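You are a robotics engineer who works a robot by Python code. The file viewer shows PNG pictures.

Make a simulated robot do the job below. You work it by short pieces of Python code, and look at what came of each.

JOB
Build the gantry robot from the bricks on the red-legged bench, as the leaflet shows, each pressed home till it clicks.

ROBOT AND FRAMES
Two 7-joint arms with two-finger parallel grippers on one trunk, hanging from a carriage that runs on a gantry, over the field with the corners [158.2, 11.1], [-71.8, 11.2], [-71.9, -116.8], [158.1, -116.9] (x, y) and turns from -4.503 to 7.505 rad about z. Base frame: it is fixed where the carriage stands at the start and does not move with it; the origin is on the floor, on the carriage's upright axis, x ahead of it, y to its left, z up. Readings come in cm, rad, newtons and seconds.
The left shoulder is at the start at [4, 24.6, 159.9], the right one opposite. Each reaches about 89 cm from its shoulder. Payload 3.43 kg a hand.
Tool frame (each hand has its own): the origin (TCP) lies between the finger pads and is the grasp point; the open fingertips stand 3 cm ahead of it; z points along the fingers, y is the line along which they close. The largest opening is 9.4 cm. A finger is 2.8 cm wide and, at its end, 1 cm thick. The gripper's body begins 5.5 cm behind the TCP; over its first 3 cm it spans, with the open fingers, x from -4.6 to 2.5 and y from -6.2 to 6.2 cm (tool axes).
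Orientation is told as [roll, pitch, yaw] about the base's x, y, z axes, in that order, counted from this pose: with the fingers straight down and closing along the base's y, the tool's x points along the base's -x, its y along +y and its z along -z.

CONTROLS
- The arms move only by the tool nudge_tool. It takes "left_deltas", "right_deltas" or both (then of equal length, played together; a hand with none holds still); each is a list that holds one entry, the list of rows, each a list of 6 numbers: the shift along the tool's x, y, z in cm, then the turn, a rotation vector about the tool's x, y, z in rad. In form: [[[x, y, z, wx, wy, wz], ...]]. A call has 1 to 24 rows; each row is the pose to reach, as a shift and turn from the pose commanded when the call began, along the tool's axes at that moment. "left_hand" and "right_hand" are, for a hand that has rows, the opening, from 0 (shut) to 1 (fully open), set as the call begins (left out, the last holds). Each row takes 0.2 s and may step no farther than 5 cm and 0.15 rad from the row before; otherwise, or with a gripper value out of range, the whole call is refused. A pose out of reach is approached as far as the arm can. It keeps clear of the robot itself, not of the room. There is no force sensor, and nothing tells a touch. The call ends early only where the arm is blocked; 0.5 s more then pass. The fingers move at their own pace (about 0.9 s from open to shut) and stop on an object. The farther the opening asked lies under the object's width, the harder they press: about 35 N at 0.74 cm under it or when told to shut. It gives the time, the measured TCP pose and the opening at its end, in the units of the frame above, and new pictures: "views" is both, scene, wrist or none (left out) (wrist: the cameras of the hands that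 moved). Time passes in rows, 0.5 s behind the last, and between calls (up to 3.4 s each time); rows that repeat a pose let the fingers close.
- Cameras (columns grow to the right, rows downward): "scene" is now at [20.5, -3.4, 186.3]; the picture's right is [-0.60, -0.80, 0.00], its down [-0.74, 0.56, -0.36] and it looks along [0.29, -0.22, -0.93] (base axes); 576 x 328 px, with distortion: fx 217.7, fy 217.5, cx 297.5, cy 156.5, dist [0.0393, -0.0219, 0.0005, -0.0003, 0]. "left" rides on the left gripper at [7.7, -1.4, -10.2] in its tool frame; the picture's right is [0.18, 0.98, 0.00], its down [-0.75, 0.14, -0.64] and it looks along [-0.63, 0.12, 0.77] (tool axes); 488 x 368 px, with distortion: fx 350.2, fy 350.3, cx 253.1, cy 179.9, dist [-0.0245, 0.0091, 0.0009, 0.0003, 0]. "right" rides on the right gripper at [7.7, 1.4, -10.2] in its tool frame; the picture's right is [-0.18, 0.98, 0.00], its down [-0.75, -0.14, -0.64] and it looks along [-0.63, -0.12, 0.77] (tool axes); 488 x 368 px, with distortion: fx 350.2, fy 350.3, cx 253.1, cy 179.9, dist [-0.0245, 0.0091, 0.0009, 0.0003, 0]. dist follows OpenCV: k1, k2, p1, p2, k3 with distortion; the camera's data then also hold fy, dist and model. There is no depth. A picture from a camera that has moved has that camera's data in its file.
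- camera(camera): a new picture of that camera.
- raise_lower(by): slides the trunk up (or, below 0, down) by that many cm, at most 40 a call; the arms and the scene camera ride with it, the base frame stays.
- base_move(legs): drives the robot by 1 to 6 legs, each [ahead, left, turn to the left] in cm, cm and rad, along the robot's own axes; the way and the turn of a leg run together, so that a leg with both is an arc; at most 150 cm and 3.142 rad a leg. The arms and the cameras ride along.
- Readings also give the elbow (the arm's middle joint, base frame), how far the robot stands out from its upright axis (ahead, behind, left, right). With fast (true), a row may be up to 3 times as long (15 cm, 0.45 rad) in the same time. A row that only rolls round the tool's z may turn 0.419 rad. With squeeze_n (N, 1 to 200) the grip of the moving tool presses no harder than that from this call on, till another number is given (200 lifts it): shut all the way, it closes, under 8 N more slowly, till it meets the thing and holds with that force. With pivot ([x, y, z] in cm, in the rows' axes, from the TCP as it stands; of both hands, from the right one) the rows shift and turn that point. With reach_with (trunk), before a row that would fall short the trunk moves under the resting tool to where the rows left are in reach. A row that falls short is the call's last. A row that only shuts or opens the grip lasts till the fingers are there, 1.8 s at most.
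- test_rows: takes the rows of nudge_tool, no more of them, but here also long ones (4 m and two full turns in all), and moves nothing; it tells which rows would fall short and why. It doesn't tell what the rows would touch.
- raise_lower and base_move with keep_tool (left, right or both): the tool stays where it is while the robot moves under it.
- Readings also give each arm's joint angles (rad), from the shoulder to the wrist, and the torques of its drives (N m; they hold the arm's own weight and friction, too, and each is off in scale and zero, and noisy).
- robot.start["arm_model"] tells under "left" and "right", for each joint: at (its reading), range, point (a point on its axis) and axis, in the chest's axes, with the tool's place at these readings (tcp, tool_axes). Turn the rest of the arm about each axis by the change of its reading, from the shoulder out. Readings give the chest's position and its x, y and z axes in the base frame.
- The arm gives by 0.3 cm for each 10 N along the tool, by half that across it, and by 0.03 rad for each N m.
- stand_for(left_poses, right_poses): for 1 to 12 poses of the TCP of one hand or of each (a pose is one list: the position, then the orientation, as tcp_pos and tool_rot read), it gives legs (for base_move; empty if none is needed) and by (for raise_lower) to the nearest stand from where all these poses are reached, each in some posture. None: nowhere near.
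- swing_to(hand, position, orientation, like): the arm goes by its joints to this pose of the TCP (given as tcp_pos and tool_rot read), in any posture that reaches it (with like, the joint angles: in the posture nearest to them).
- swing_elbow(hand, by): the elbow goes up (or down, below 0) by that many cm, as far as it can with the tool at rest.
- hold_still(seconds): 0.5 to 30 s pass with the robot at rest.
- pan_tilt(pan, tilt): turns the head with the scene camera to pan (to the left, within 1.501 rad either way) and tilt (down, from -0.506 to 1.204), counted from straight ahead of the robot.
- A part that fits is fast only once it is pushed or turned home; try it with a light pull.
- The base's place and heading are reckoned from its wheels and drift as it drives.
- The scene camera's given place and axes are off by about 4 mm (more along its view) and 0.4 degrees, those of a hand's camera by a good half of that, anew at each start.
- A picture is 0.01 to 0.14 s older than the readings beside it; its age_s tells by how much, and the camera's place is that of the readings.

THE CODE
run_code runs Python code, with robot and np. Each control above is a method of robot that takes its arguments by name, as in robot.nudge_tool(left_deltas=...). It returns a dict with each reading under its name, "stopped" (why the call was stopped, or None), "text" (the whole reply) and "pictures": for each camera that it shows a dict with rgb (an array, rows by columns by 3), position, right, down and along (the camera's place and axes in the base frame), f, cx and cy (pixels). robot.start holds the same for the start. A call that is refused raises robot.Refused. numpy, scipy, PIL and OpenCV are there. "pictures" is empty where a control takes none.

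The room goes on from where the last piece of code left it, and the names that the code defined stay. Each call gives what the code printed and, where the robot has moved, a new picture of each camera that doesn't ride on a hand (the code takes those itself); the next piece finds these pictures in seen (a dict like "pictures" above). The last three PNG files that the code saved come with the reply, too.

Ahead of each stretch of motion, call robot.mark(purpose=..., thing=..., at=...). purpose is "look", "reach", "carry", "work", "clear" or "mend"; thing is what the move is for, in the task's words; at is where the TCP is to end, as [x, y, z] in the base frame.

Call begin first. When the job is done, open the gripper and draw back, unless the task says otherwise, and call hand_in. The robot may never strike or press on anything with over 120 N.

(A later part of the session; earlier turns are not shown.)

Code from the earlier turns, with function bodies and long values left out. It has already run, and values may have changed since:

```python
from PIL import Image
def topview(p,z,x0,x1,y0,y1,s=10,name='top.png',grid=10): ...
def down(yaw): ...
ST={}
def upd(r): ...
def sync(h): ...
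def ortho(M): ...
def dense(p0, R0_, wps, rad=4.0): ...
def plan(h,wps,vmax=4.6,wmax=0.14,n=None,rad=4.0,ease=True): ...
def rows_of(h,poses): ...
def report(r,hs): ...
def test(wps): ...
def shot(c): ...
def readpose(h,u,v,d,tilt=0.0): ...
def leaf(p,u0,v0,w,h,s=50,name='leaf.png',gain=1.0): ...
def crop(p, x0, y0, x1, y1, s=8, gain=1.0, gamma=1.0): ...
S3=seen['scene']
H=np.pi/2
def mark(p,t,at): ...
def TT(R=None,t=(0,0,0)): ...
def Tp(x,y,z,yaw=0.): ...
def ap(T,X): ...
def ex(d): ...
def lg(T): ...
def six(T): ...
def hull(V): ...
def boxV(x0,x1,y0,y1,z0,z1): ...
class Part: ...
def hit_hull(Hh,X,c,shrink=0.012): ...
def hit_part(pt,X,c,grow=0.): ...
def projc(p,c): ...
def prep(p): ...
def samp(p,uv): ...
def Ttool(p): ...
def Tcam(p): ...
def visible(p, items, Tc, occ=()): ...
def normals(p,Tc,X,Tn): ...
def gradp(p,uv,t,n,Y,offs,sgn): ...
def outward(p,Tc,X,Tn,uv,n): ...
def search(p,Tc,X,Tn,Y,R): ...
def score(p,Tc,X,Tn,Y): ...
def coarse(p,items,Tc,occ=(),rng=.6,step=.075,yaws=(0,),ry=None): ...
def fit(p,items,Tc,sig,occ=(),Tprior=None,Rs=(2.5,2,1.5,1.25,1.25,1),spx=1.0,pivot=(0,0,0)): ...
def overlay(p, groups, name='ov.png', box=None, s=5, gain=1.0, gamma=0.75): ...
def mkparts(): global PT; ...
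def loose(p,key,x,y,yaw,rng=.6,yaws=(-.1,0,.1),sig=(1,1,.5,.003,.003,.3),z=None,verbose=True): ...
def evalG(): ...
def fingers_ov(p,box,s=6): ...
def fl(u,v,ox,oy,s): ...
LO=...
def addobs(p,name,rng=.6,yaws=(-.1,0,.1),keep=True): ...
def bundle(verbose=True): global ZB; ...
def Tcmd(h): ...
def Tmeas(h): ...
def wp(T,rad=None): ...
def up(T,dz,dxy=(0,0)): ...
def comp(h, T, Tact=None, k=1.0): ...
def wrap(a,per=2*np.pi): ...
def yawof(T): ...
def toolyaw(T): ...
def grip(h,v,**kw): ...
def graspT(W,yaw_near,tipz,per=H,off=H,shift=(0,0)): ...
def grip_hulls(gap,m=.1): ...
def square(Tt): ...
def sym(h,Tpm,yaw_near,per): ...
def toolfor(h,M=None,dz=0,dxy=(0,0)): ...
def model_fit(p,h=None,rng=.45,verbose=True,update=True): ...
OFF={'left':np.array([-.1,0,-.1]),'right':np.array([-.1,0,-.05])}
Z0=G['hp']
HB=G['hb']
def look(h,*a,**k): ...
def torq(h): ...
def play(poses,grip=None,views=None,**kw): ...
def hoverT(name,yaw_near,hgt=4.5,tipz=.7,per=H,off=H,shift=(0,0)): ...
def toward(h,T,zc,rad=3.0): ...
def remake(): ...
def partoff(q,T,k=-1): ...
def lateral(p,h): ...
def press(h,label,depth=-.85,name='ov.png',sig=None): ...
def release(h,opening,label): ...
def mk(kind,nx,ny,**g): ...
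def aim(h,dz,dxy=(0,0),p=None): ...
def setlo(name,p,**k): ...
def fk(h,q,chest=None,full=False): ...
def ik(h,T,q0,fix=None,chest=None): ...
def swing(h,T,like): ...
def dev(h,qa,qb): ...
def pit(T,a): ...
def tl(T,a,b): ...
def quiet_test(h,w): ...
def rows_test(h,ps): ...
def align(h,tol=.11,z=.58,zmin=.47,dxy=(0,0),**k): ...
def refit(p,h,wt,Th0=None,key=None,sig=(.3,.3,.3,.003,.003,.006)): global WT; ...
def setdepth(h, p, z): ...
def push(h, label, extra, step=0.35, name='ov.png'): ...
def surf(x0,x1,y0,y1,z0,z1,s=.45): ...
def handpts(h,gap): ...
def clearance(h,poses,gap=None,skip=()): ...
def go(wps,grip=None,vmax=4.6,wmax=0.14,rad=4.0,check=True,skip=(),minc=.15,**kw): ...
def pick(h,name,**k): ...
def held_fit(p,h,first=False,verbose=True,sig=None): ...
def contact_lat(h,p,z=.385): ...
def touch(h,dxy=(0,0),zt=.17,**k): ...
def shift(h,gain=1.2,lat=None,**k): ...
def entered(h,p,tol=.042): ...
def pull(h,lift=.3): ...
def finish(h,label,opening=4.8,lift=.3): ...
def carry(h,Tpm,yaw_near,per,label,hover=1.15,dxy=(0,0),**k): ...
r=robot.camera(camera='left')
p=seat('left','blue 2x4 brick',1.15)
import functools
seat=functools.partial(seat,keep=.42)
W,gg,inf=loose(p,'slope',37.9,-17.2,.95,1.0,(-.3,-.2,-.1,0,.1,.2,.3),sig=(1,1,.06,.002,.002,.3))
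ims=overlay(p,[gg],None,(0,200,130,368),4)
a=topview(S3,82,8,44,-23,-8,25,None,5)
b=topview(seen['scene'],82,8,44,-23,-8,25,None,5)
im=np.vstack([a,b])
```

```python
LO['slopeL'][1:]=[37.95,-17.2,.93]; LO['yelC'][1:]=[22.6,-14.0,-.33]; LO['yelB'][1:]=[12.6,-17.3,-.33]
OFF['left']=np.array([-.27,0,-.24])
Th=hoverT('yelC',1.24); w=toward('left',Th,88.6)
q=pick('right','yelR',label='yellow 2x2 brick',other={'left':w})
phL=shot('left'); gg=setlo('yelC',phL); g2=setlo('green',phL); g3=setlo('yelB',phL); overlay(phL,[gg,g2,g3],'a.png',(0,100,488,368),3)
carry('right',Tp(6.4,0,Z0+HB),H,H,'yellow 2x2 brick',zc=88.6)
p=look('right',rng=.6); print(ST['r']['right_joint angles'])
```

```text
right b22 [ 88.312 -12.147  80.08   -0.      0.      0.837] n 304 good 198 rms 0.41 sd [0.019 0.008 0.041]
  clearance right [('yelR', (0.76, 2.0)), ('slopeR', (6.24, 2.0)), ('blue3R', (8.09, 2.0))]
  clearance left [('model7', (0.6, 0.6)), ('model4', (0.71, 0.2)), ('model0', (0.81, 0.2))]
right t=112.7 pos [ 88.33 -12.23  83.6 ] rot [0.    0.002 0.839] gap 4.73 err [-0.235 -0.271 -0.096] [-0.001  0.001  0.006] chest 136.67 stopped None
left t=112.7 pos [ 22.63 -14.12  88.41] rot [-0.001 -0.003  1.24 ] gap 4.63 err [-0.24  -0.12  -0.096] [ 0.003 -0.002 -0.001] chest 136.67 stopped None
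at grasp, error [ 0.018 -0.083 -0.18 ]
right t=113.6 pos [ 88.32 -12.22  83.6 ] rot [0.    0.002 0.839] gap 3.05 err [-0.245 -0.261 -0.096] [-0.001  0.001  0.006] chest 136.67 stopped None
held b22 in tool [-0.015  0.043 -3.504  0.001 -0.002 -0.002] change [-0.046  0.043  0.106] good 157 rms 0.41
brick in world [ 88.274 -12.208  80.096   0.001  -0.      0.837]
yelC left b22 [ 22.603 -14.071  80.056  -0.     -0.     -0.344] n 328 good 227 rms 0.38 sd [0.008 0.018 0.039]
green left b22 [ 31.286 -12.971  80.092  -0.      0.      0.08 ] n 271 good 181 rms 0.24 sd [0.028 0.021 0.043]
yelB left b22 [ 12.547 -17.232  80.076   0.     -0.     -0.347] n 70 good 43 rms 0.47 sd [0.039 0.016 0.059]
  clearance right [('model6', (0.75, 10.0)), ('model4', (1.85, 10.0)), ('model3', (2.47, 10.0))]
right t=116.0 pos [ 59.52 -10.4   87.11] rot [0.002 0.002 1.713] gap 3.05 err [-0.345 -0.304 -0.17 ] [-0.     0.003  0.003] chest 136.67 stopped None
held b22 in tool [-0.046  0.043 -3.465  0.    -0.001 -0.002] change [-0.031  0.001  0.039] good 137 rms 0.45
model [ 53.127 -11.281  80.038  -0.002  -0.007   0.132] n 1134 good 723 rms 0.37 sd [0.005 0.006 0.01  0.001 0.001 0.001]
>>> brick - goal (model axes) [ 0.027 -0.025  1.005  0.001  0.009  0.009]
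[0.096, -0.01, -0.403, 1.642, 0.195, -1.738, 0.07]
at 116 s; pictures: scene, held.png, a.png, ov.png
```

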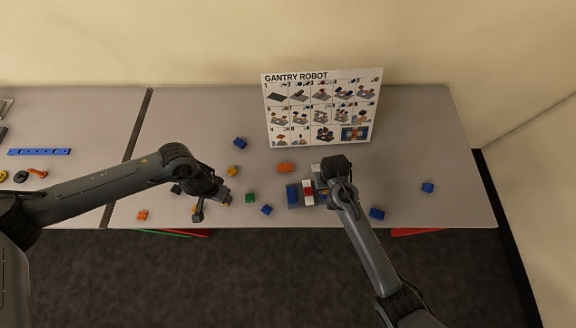

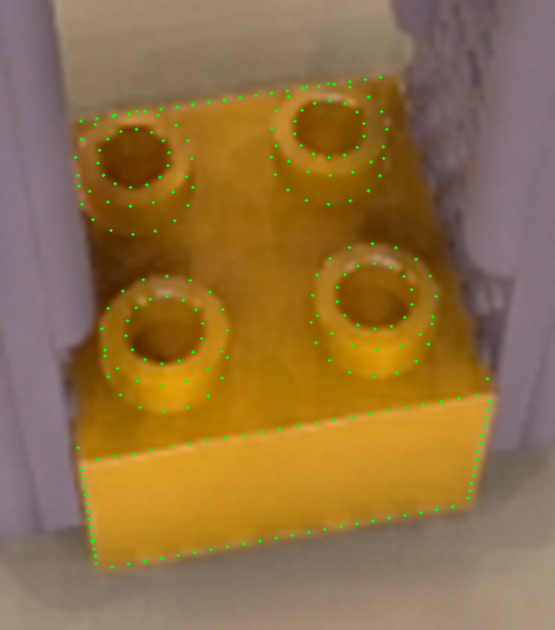

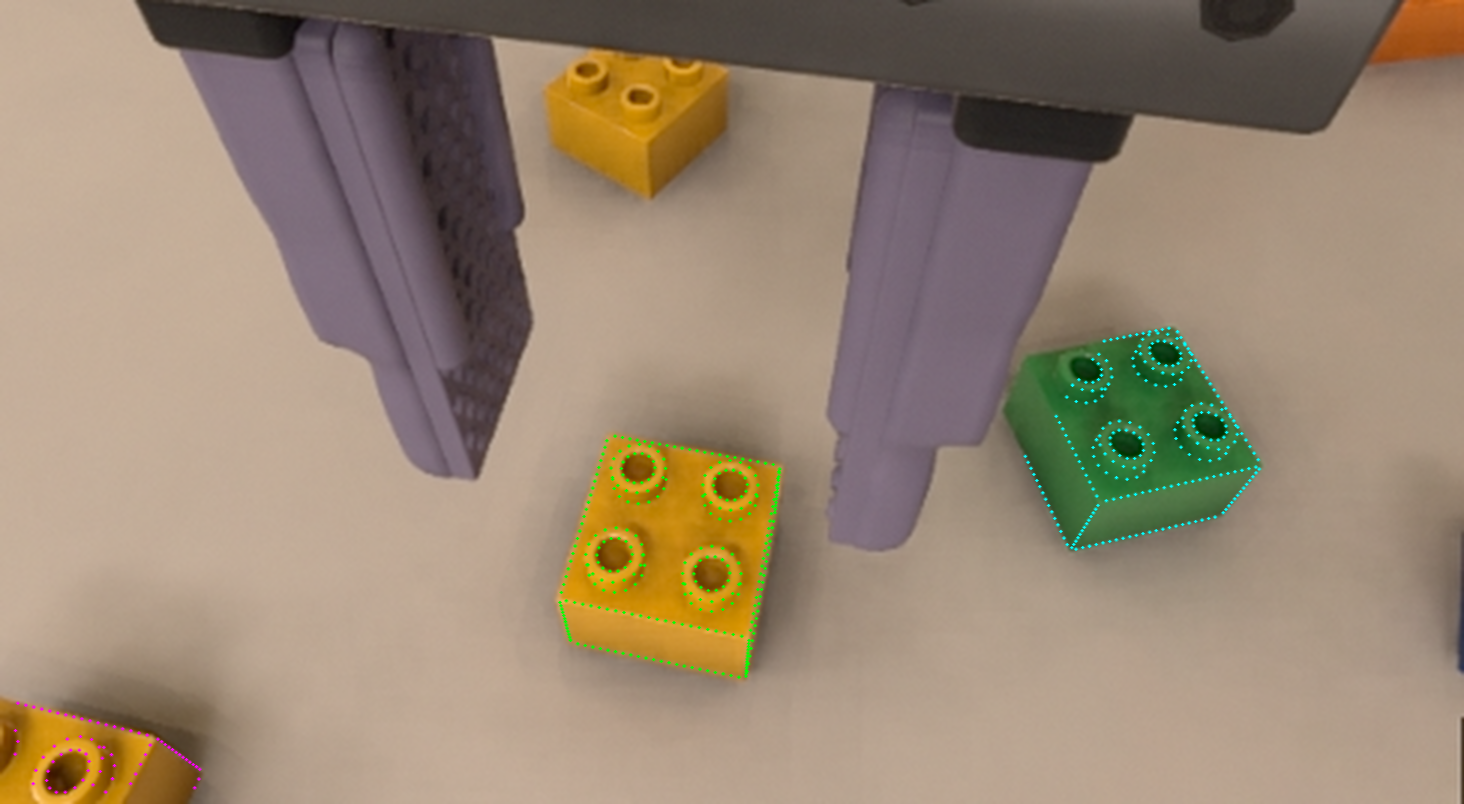

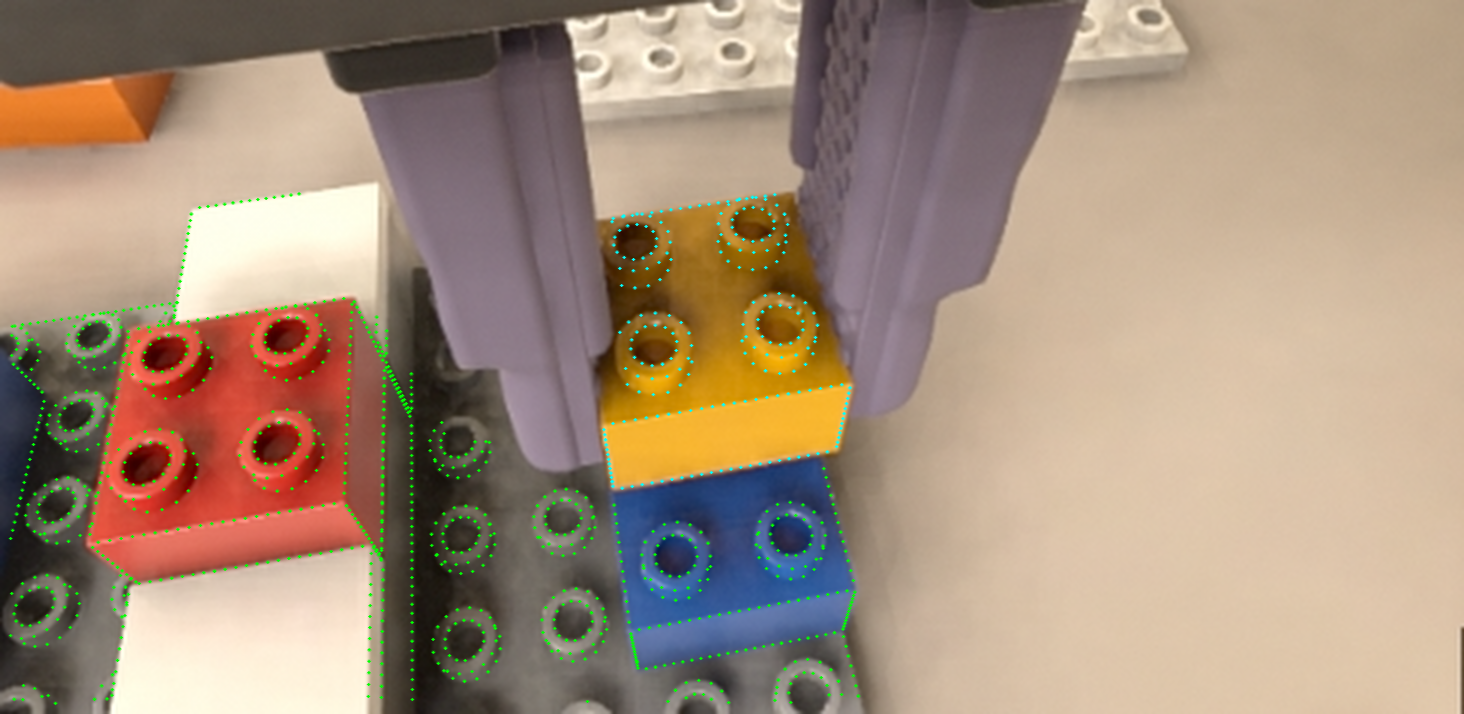

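```python
setdepth('right',p,p['d'][2]-.045); p=look('right',None,rng=.15)
p=seat('right','yellow 2x2 brick',1.0)
```

```text
held b22 in tool [-0.02   0.041 -3.507  0.001 -0.001 -0.003] change [-0.002  0.003  0.003] good 134 rms 0.49
model [ 53.126 -11.281  80.036  -0.002  -0.007   0.132] n 1134 good 716 rms 0.37 sd [0.005 0.007 0.01  0.001 0.001 0.001]
>>> brick - goal (model axes) [ 0.03  -0.     0.965  0.001  0.009  0.008]
right t=117.0 pos [ 59.51 -10.36  86.52] rot [0.004 0.    1.704] gap 3.05 err [-0.341 -0.26   0.036] [0.001 0.006 0.002] chest 136.67 stopped None
held b22 in tool [-0.019  0.046 -3.507  0.001 -0.001 -0.003] change [ 0.001  0.005 -0.001] good 141 rms 0.44
model [ 53.138 -11.28   80.091  -0.002  -0.005   0.133] n 1078 good 682 rms 0.37 sd [0.005 0.006 0.009 0.001 0.001 0.001]
>>> brick - goal (model axes) [-0.007  0.042  0.328  0.003  0.01  -0.003]
    in contact: lateral [-0.013  0.007] torque change [ 0.38 -0.61  0.06 -0.99 -0.11 -0.12 -0.01]
right t=117.7 pos [ 59.57 -10.37  86.19] rot [0.004 0.001 1.704] gap 3.05 err [-0.281 -0.27   0.706] [0.    0.006 0.002] chest 136.7 stopped None
held b22 in tool [-0.017  0.045 -3.507  0.001 -0.001 -0.003] change [ 0.002 -0.     0.   ] good 138 rms 0.46
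model [ 53.212 -11.281  80.14   -0.002  -0.005   0.132] n 1071 good 686 rms 0.36 sd [0.005 0.006 0.009 0.001 0.001 0.001]
>>> brick - goal (model axes) [-0.023  0.038 -0.051  0.002  0.01  -0.002]
torque change [-3.56  3.27  0.58 -5.55  0.26  1.3   0.04]
at 118 s; pictures: scene, ov.png
```

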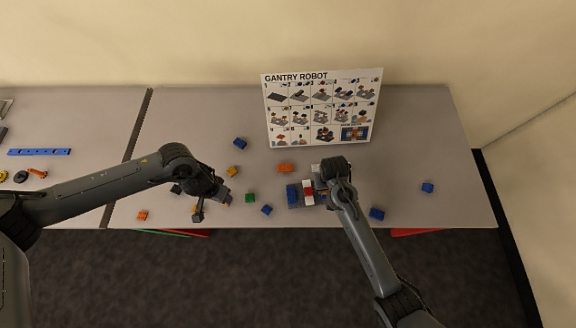

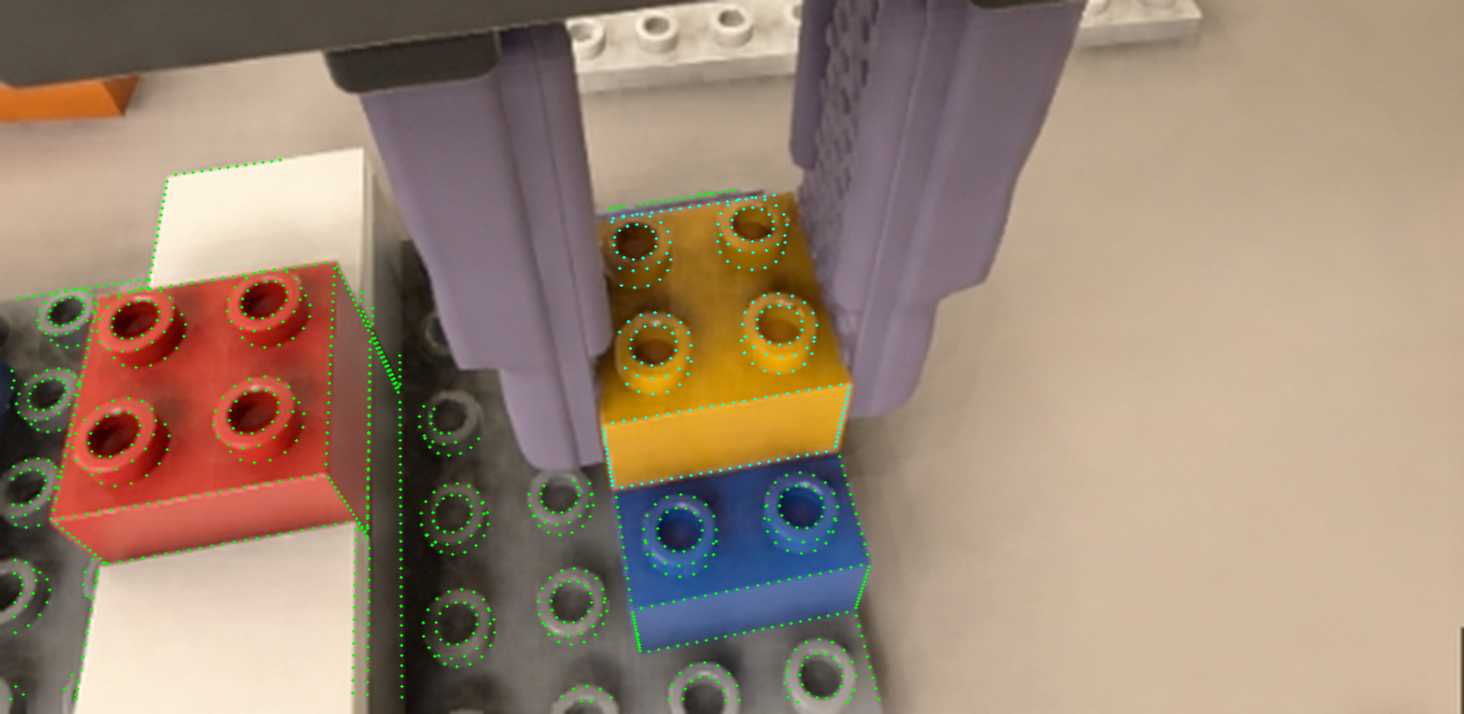

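```python
q=finish('right','yellow 2x2 brick',opening=4.6)
Tw=hoverT('blue3R',-.36,per=np.pi); Tw[:3,:3]=down(.8); w=toward('right',Tw,89.6); print(quiet_test('right',w))
q=pick('left','yelC',label='yellow 2x2 brick',other={'right':w})
carry('left',Tp(-6.4,0,Z0+HB),H,H,'yellow 2x2 brick',zc=88.8)
p=look('left',rng=.6); print(ST['r']['left_joint angles'])
```

```text
right t=118.5 pos [ 59.74 -10.46  86.46] rot [0.002 0.    1.704] gap 3.05 err [-0.111 -0.36  -0.154] [0.002 0.004 0.002] chest 136.66 stopped None
PULL: hand rose 0.27 brick - goal [-0.025  0.042 -0.059  0.002  0.011 -0.002] good 687 of 686 HOLDS
right t=119.2 pos [ 59.65 -10.41  86.3 ] rot [0.002 0.    1.704] gap 3.05 err [-0.201 -0.31   0.016] [0.002 0.004 0.002] chest 136.67 stopped None
right t=119.9 pos [ 59.66 -10.39  86.32] rot [0.002 0.    1.704] gap 4.62 err [-0.191 -0.29   0.036] [0.002 0.004 0.002] chest 136.67 stopped None
released; model [ 53.324 -11.346  80.159  -0.002  -0.006   0.132] good 842 rms 0.37 | part offset [-0.017 -0.056  0.092 -0.     0.    -0.004] rms 0.35
('every row is in reach', 9)
left b22 [ 22.601 -14.077  80.055  -0.     -0.     -0.345] n 328 good 226 rms 0.37 sd [0.008 0.018 0.038]
  clearance left [('yelC', (0.7, 1.4)), ('green', (2.78, 2.0)), ('yelB', (4.3, 2.0))]
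  clearance right [('model8', (0.57, 0.8)), ('model4', (0.89, 0.2)), ('model6', (1.04, 0.2))]
left t=122.1 pos [ 22.66 -13.86  83.57] rot [ 0.002 -0.001  1.225] gap 4.63 err [-0.181  0.127 -0.301] [0.002 0.002 0.001] chest 136.92 stopped None
right t=122.1 pos [ 77.98 -18.92  88.32] rot [-0.003  0.005  0.8  ] gap 4.62 err [-0.337 -0.316  0.054] [-0.006  0.001  0.   ] chest 136.92 stopped None
at grasp, error [ 0.059  0.217 -0.185]
left t=123.3 pos [ 22.68 -13.84  83.56] rot [ 0.002 -0.003  1.225] gap 3.05 err [-0.161  0.147 -0.311] [0.004 0.001 0.001] chest 136.92 stopped None
held b22 in tool [-0.132 -0.013 -3.54  -0.003 -0.001 -1.569] change [0.013 0.003 0.062] good 156 rms 0.40
brick in world [ 22.644 -13.956  80.019   0.      0.001  -0.344]
  clearance left [('model7', (0.75, 8.0)), ('model4', (1.85, 8.0)), ('model3', (2.45, 8.0))]
left t=125.4 pos [ 46.94 -11.88  87.3 ] rot [ 0.002 -0.003  1.695] gap 3.05 err [-0.283  0.187 -0.257] [ 0.     0.001 -0.006] chest 136.91 stopped None
held b22 in tool [-0.142 -0.008 -3.536 -0.003 -0.001 -1.57 ] change [-0.005 -0.01   0.004] good 138 rms 0.45
model [ 53.24  -11.338  80.092  -0.002  -0.001   0.136] n 1343 good 799 rms 0.37 sd [0.004 0.006 0.009 0.001 0.001 0.001]
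>>> brick - goal (model axes) [ 0.089  0.178  1.121  0.002  0.003 -0.011]
[1.112, 0.208, -1.662, 1.396, -1.302, -0.41, 2.845]
at 125 s; pictures: scene, rel.png, held.png, ov.png
```

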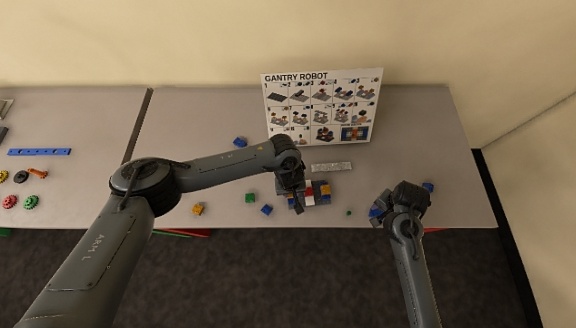

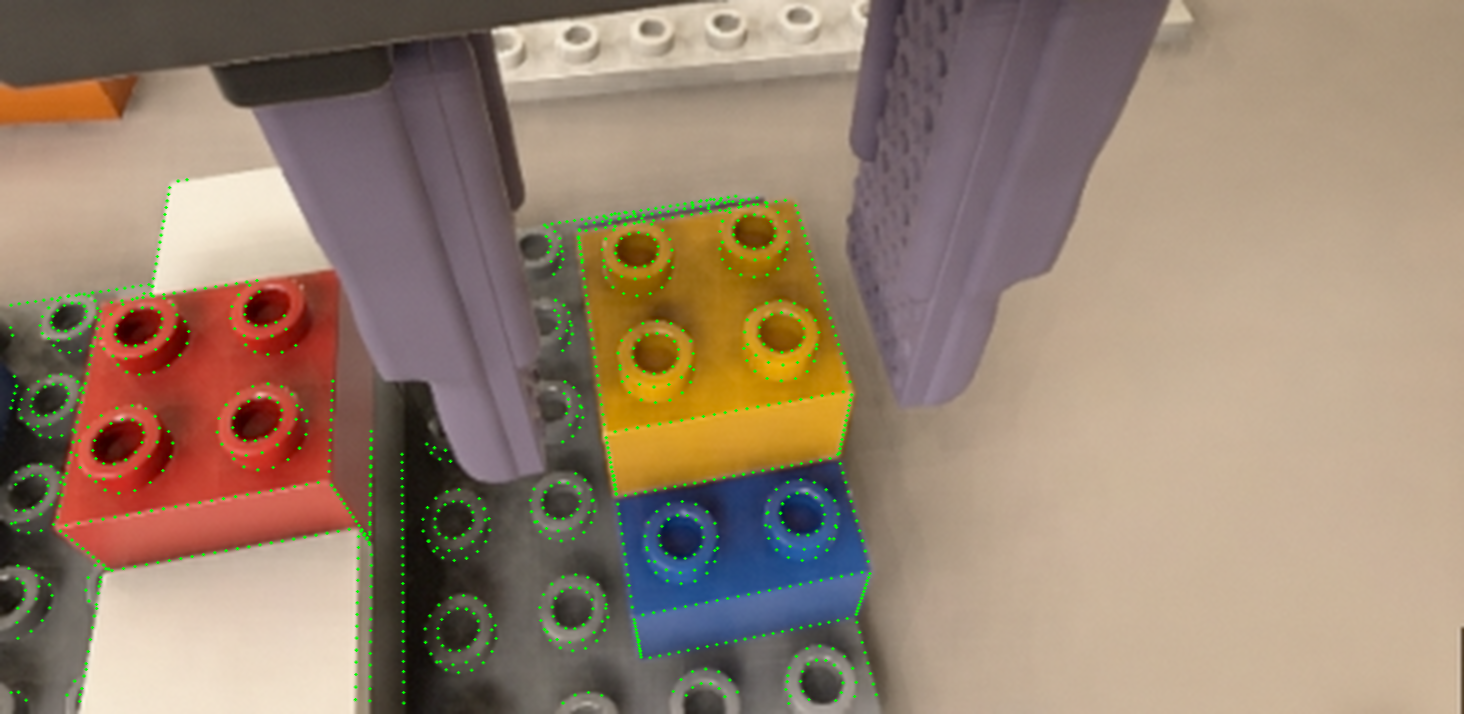

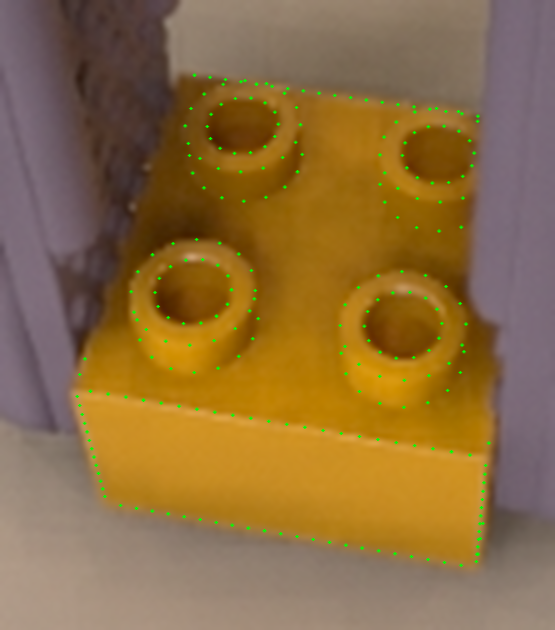

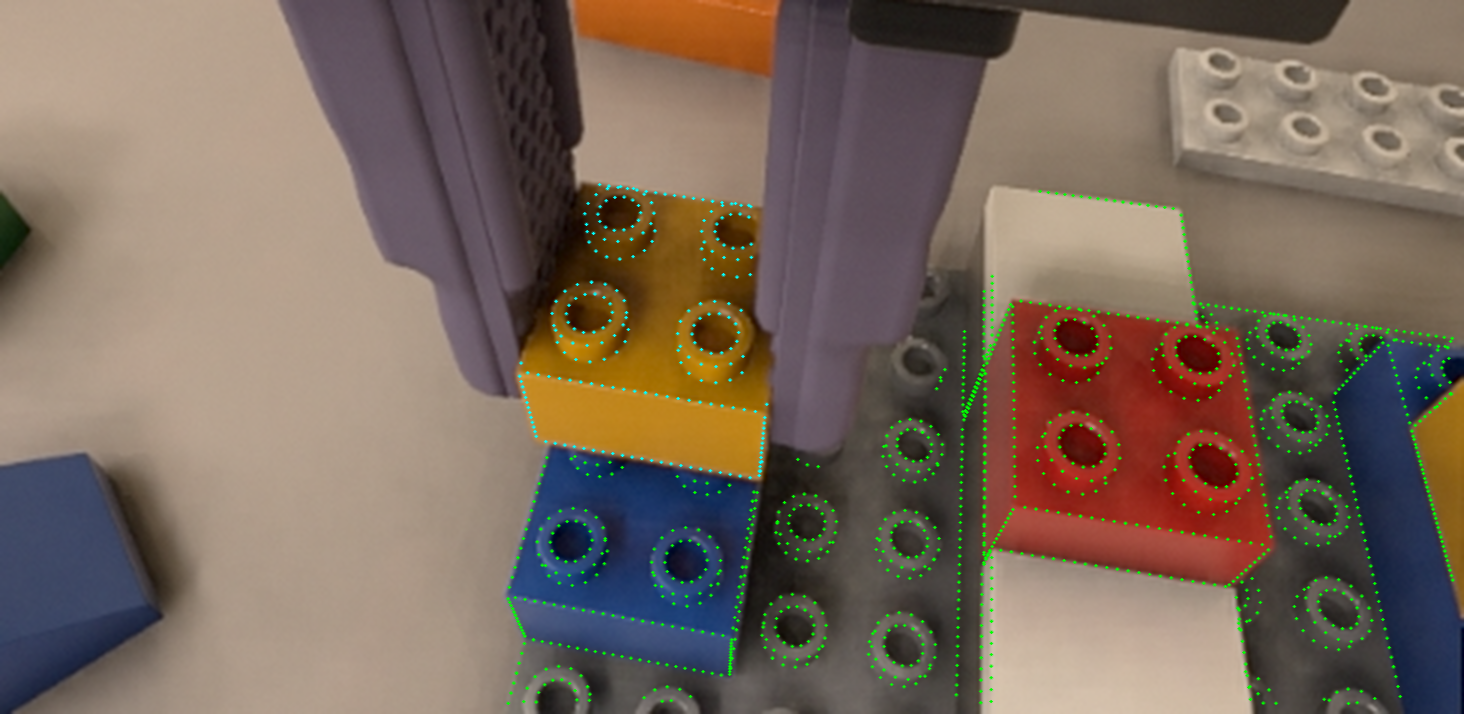

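```python
p=seat('left','yellow 2x2 brick',1.0)
q=finish('left','yellow 2x2 brick',opening=4.7)
Th=hoverT('yelA',.79); mark('reach','yellow 2x2 brick',up(Th,-4.5)[:3,3])
go({'left':toward('left',Th,89.6)})
phL=shot('left'); gg=setlo('yelA',phL); overlay(phL,[gg],'a.png',(0,100,488,368),3)
```

```text
left t=126.3 pos [ 46.98 -12.06  86.41] rot [ 0.    -0.002  1.711] gap 3.05 err [-0.209  0.119 -0.196] [-0.    -0.001 -0.   ] chest 136.91 stopped None
held b22 in tool [-0.153 -0.014 -3.52  -0.003 -0.001 -1.569] change [ 0.006 -0.011  0.016] good 142 rms 0.43
model [ 53.351 -11.336  79.996  -0.003  -0.001   0.14 ] n 1287 good 774 rms 0.37 sd [0.004 0.006 0.008 0.001 0.001 0.001]
>>> brick - goal (model axes) [0.007 0.016 0.341 0.002 0.    0.002]
    in contact: lateral [ 0.014 -0.012] torque change [-0.62  1.18 -0.78 -0.25 -0.19 -0.02  0.08]
left t=127.2 pos [ 47.05 -12.02  86.17] rot [ 0.002 -0.002  1.711] gap 3.05 err [-0.139  0.159  0.564] [-0.001  0.001 -0.   ] chest 136.93 stopped None
held b22 in tool [-0.145 -0.01  -3.529 -0.003 -0.001 -1.569] change [-0.004  0.008 -0.009] good 139 rms 0.43
model [ 53.405 -11.286  80.102  -0.002  -0.      0.141] n 1278 good 773 rms 0.35 sd [0.004 0.005 0.008 0.001 0.001 0.001]
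>>> brick - goal (model axes) [ 0.008  0.021 -0.021  0.001  0.002  0.001]
torque change [-6.87 -0.16 -2.88 -3.47  0.83 -0.23 -0.02]
left t=128.1 pos [ 47.02 -12.04  86.52] rot [ 0.004 -0.002  1.712] gap 3.05 err [-0.169  0.139 -0.216] [-0.001  0.003  0.001] chest 136.89 stopped None
PULL: hand rose 0.35 brick - goal [ 0.009  0.018 -0.013  0.002  0.001  0.001] good 780 of 773 HOLDS
left t=128.7 pos [ 47.01 -12.15  86.17] rot [ 0.004 -0.002  1.712] gap 3.05 err [-0.179  0.029 -0.236] [-0.001  0.003  0.001] chest 136.9 stopped None
left t=129.7 pos [ 47.02 -12.14  86.18] rot [ 0.004 -0.002  1.712] gap 4.78 err [-0.169  0.039 -0.226] [-0.001  0.003  0.001] chest 136.91 stopped None
released; model [ 53.365 -11.41   80.038  -0.004   0.      0.141] good 960 rms 0.40 | part offset [ 0.018 -0.007  0.027  0.    -0.     0.005] rms 0.33
  clearance left [('model9', (0.42, 0.8)), ('model4', (0.89, 0.2)), ('model7', (0.9, 0.2))]
left t=131.9 pos [23.17 -2.41 88.16] rot [-0.005  0.001  0.79 ] gap 4.78 err [-0.337 -0.013 -0.346] [-0.004 -0.003  0.001] chest 136.51 stopped None
yelA left b22 [23.181 -2.407 80.034 -0.     0.     0.793] n 328 good 209 rms 0.42 sd [0.019 0.007 0.039]
at 132 s; pictures: scene, ov.png, rel.png, a.png
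```

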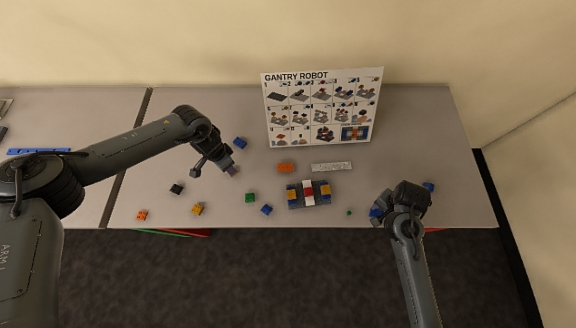

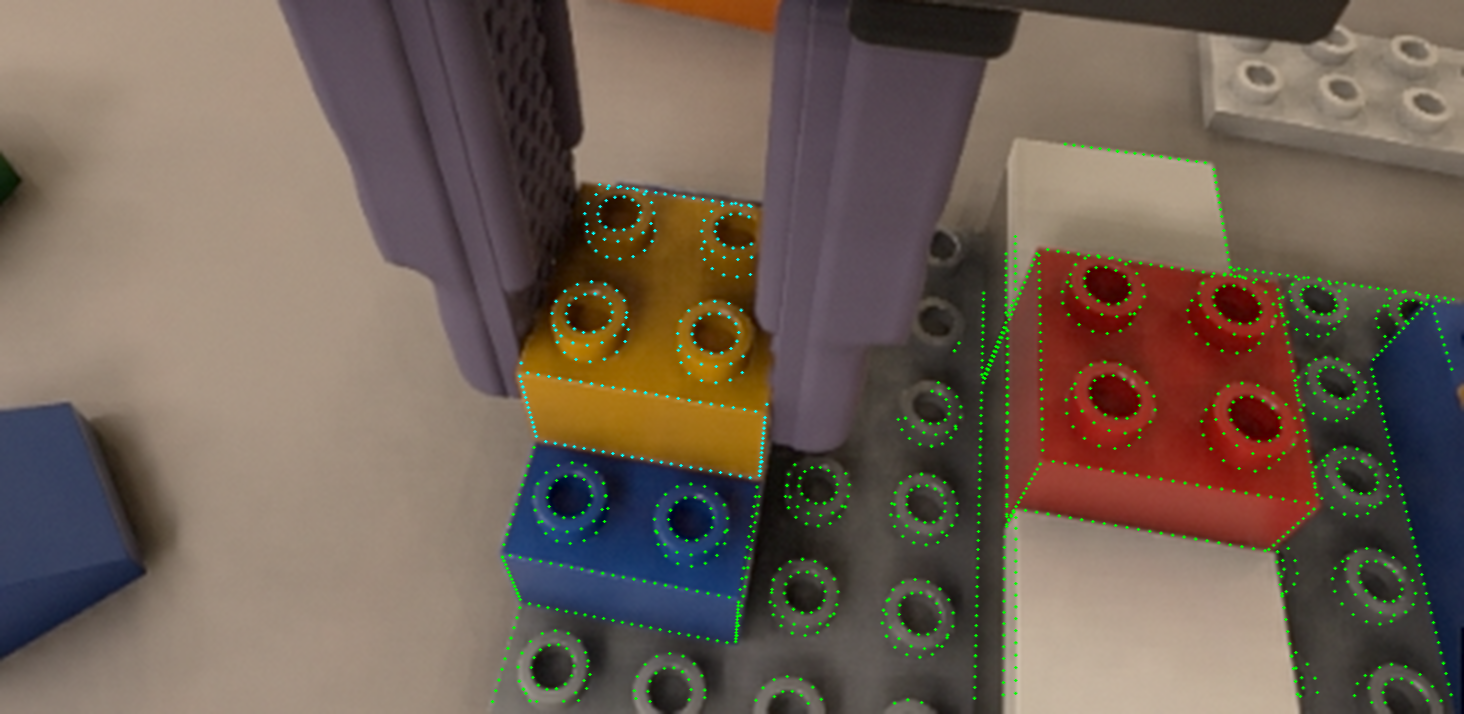

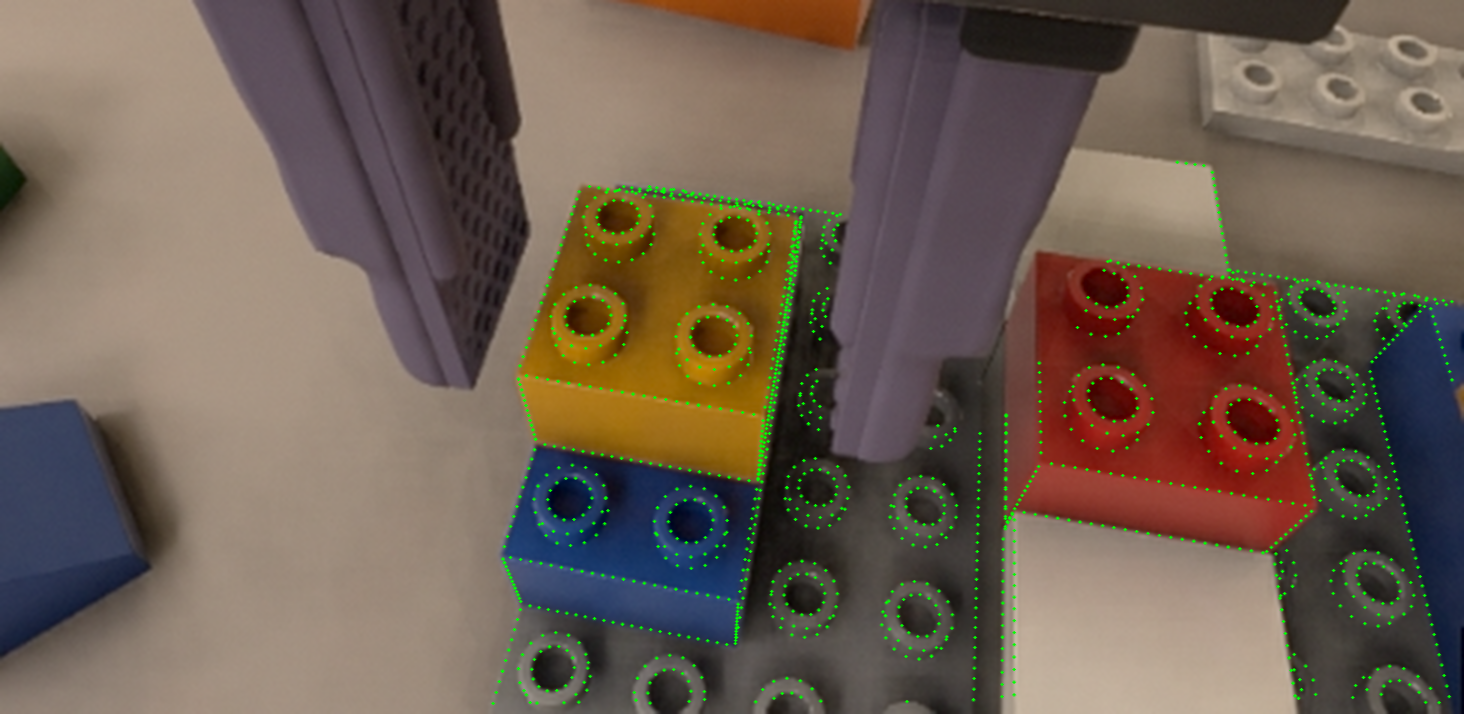

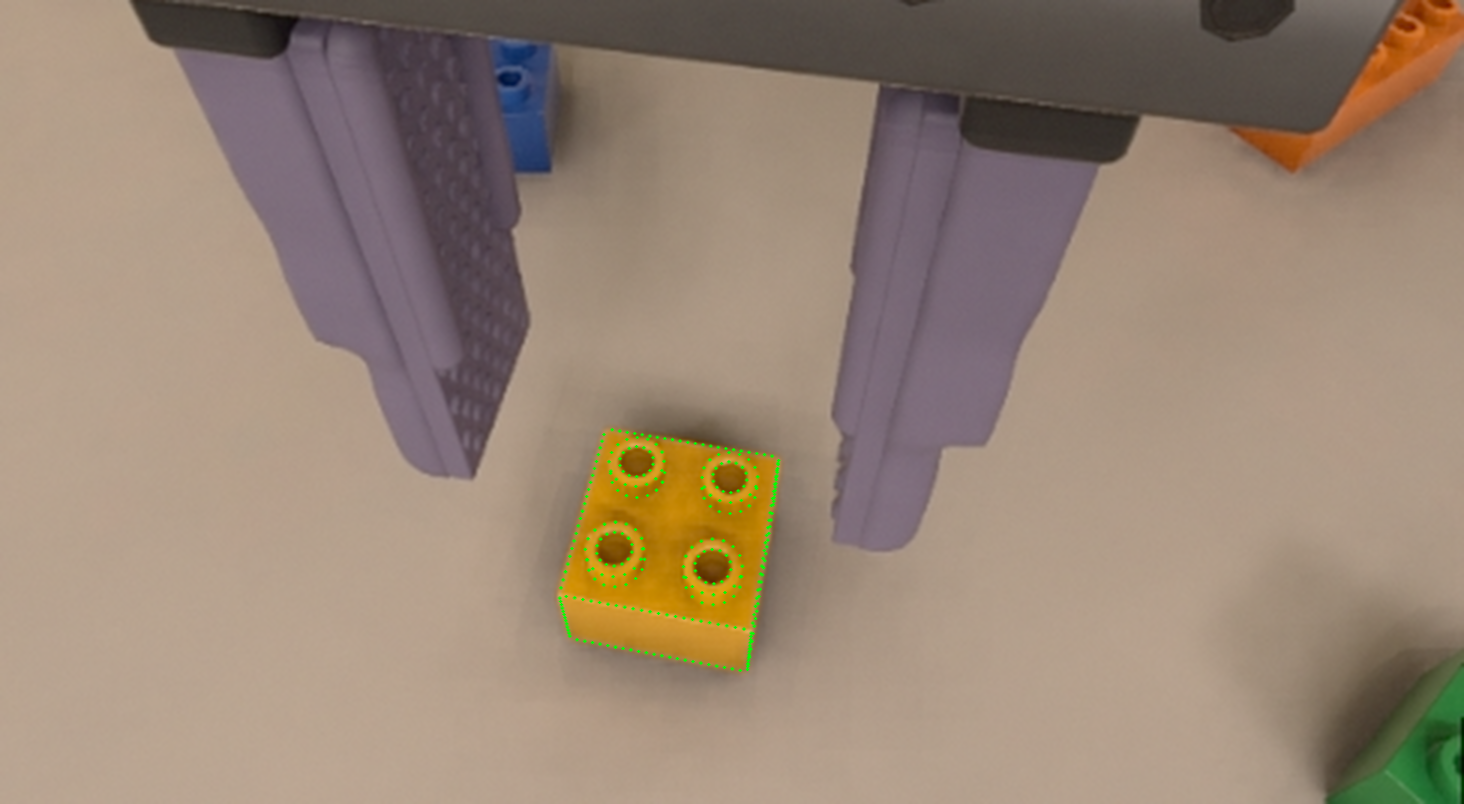

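```python
OFF['left']=np.array([-.24,.04,-.26])
q=pick('left','yelA',p=phL,label='yellow 2x2 brick')
carry('left',Tp(6.4,0,Z0+2*HB),.14,H,'yellow 2x2 brick',zc=90.8)
p=look('left',rng=.6); print(ST['r']['left_joint angles'])
```

```text
left b22 [23.18  -2.407 80.035 -0.     0.     0.793] n 328 good 211 rms 0.41 sd [0.019 0.007 0.039]
  clearance left [('yelA', (0.81, 2.0)), ('green', (6.71, 2.0)), ('blue3L', (7.79, 2.0))]
left t=132.7 pos [23.05 -2.42 83.75] rot [-0.005  0.002  0.793] gap 4.78 err [-0.468 -0.025 -0.331] [-0.005 -0.002  0.001] chest 136.51 stopped None
at grasp, error [-0.13  -0.013  0.015]
left t=133.8 pos [23.05 -2.45 83.78] rot [-0.002 -0.005  0.793] gap 3.05 err [-0.468 -0.055 -0.301] [ 0.002 -0.005  0.001] chest 136.51 stopped None
held b22 in tool [-0.022 -0.011 -3.675 -0.     0.005  0.002] change [-0.064 -0.011  0.047] good 147 rms 0.43
brick in world [23.061 -2.466 80.105 -0.002 -0.     0.795]
  clearance left [('model8', (0.75, 12.0)), ('model4', (1.99, 9.4)), ('model9', (2.04, 8.4))]
left t=136.6 pos [ 59.81 -10.4   89.56] rot [ 0.004 -0.006  0.139] gap 3.04 err [-0.134  0.139 -0.071] [ 0.004 -0.001 -0.   ] chest 136.71 stopped None
held b22 in tool [-0.038 -0.01  -3.662 -0.     0.005  0.002] change [-0.016  0.002  0.014] good 150 rms 0.40
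model [ 53.314 -11.281  80.153  -0.002   0.001   0.142] n 839 good 471 rms 0.40 sd [0.009 0.008 0.023 0.002 0.002 0.001]
>>> brick - goal (model axes) [ 0.131 -0.049  1.274  0.006 -0.002 -0.001]
[1.285, -0.204, -1.887, 1.049, -1.206, -0.122, 1.41]
at 137 s; pictures: scene, held.png, ov.png
```

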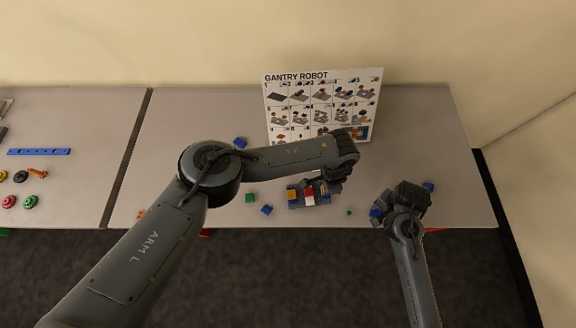

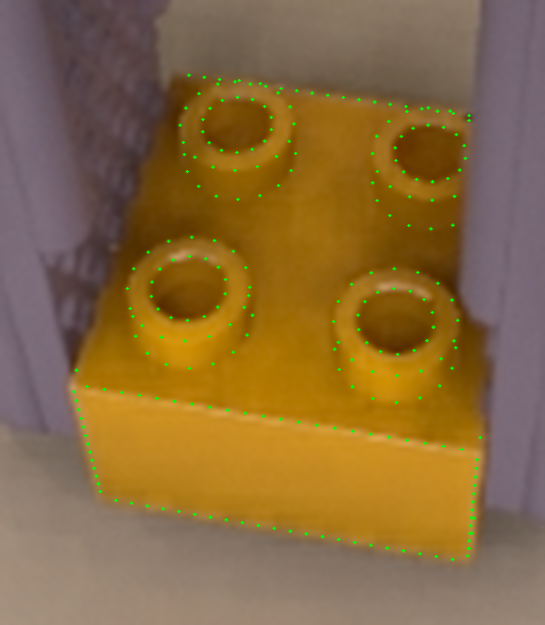

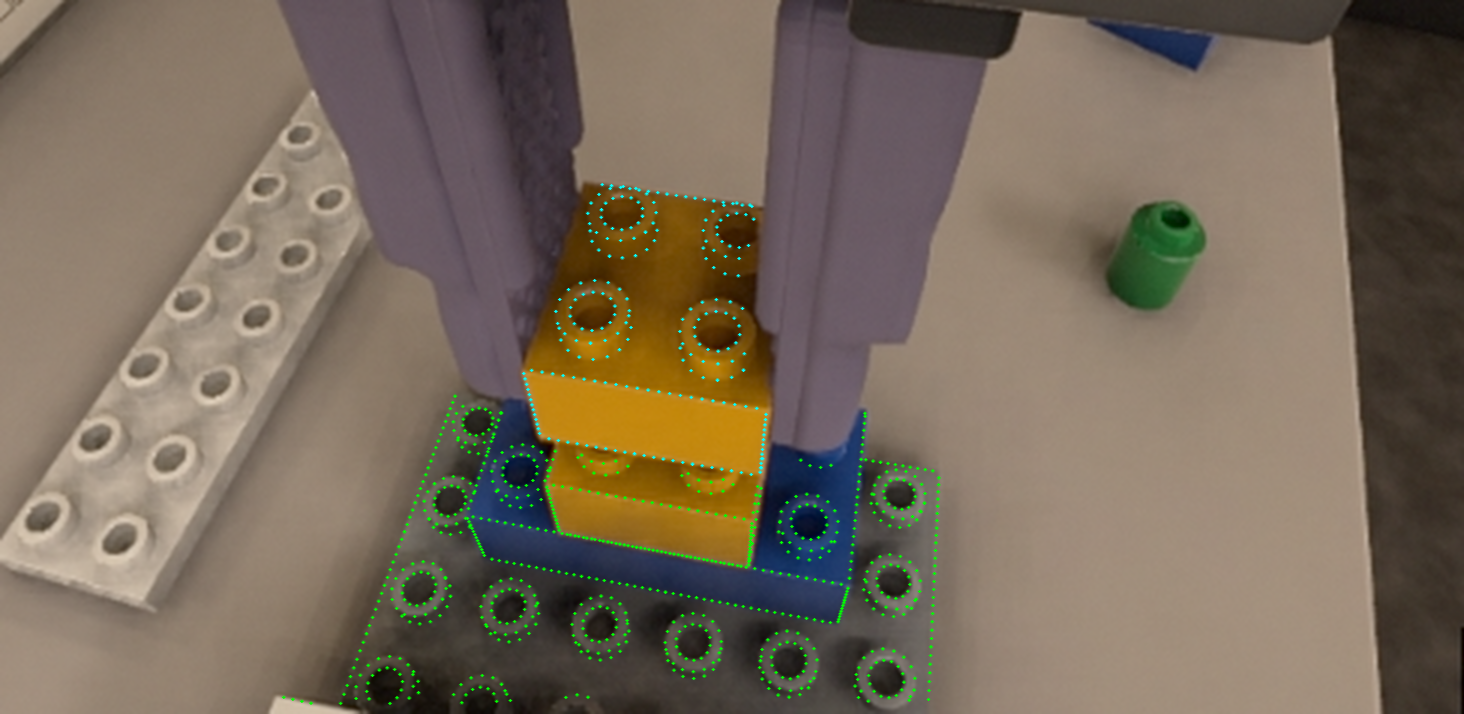

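```python
p=seat('left','yellow 2x2 brick',1.0)
q=finish('left','yellow 2x2 brick',opening=4.8)
Th=hoverT('yelB',1.22); mark('reach','yellow 2x2 brick',up(Th,-4.5)[:3,3])
go({'left':toward('left',Th,91.6)})
phL=shot('left'); gg=setlo('yelB',phL); g2=setlo('blackB',phL); overlay(phL,[gg,g2],'a.png',(0,100,488,368),3)
```

```text
left t=137.5 pos [ 59.56 -10.37  88.44] rot [ 0.    -0.004  0.136] gap 3.04 err [-0.303  0.157 -0.088] [-0.001  0.001 -0.004] chest 136.72 stopped None
held b22 in tool [-0.044 -0.016 -3.652 -0.     0.006  0.002] change [-0.006 -0.006  0.009] good 147 rms 0.41
model [ 53.175 -11.314  80.023   0.      0.002   0.141] n 835 good 452 rms 0.42 sd [0.008 0.007 0.02  0.003 0.002 0.001]
>>> brick - goal (model axes) [ 0.015  0.022  0.297 -0.    -0.    -0.003]
    in contact: lateral [-0.041  0.008] torque change [-2.42  0.46 -1.28 -0.38  0.15 -0.17 -0.06]
left t=138.4 pos [ 59.61 -10.42  88.12] rot [ 0.002 -0.002  0.138] gap 3.04 err [-0.253  0.107  0.592] [ 0.001  0.003 -0.002] chest 136.72 stopped None
held b22 in tool [-0.025 -0.008 -3.676 -0.     0.005  0.001] change [ 0.02   0.007 -0.023] good 140 rms 0.41
model [ 53.222 -11.354  80.017  -0.      0.001   0.143] n 808 good 418 rms 0.43 sd [0.008 0.007 0.022 0.003 0.002 0.001]
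>>> brick - goal (model axes) [ 0.033  0.016 -0.044  0.002  0.001 -0.003]
torque change [-7.78  0.88 -3.82 -2.17  0.81 -0.53 -0.02]
left t=139.2 pos [ 59.63 -10.45  88.32] rot [ 0.004 -0.009  0.138] gap 3.04 err [-0.233  0.077 -0.338] [ 0.004 -0.004 -0.002] chest 136.54 stopped None
PULL: hand rose 0.20 brick - goal [ 0.011  0.041 -0.033 -0.006 -0.007 -0.006] good 433 of 418 HOLDS
left t=139.7 pos [ 59.66 -10.41  88.15] rot [ 0.002 -0.004  0.137] gap 3.04 err [-0.203  0.117 -0.178] [ 0.001  0.001 -0.003] chest 136.57 stopped None
left t=140.4 pos [ 59.59 -10.45  88.11] rot [ 0.002 -0.004  0.137] gap 4.88 err [-0.273  0.077 -0.218] [ 0.001  0.001 -0.003] chest 136.56 stopped None
released; model [ 53.219 -11.378  80.116  -0.002   0.002   0.141] good 643 rms 0.45 | part offset [-0.045 -0.002  0.048  0.001  0.     0.001] rms 0.35
  clearance left [('model10', (0.87, 0.2)), ('model8', (1.04, 0.2)), ('model6', (2.49, 0.2))]
left t=143.7 pos [ 12.56 -17.25  88.14] rot [-0.004  0.005  1.222] gap 4.88 err [-0.227  0.022 -0.386] [-0.006 -0.002 -0.001] chest 136.6 stopped None
yelB left b22 [ 12.712 -17.154  80.032  -0.     -0.     -0.356] n 328 good 214 rms 0.42 sd [0.007 0.019 0.039]
blackB left b22 [ 3.399 -9.544 80.032 -0.    -0.    -0.381] n 209 good 141 rms 0.36 sd [0.046 0.033 0.051]
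at 144 s; pictures: scene, ov.png, rel.png, a.png
```

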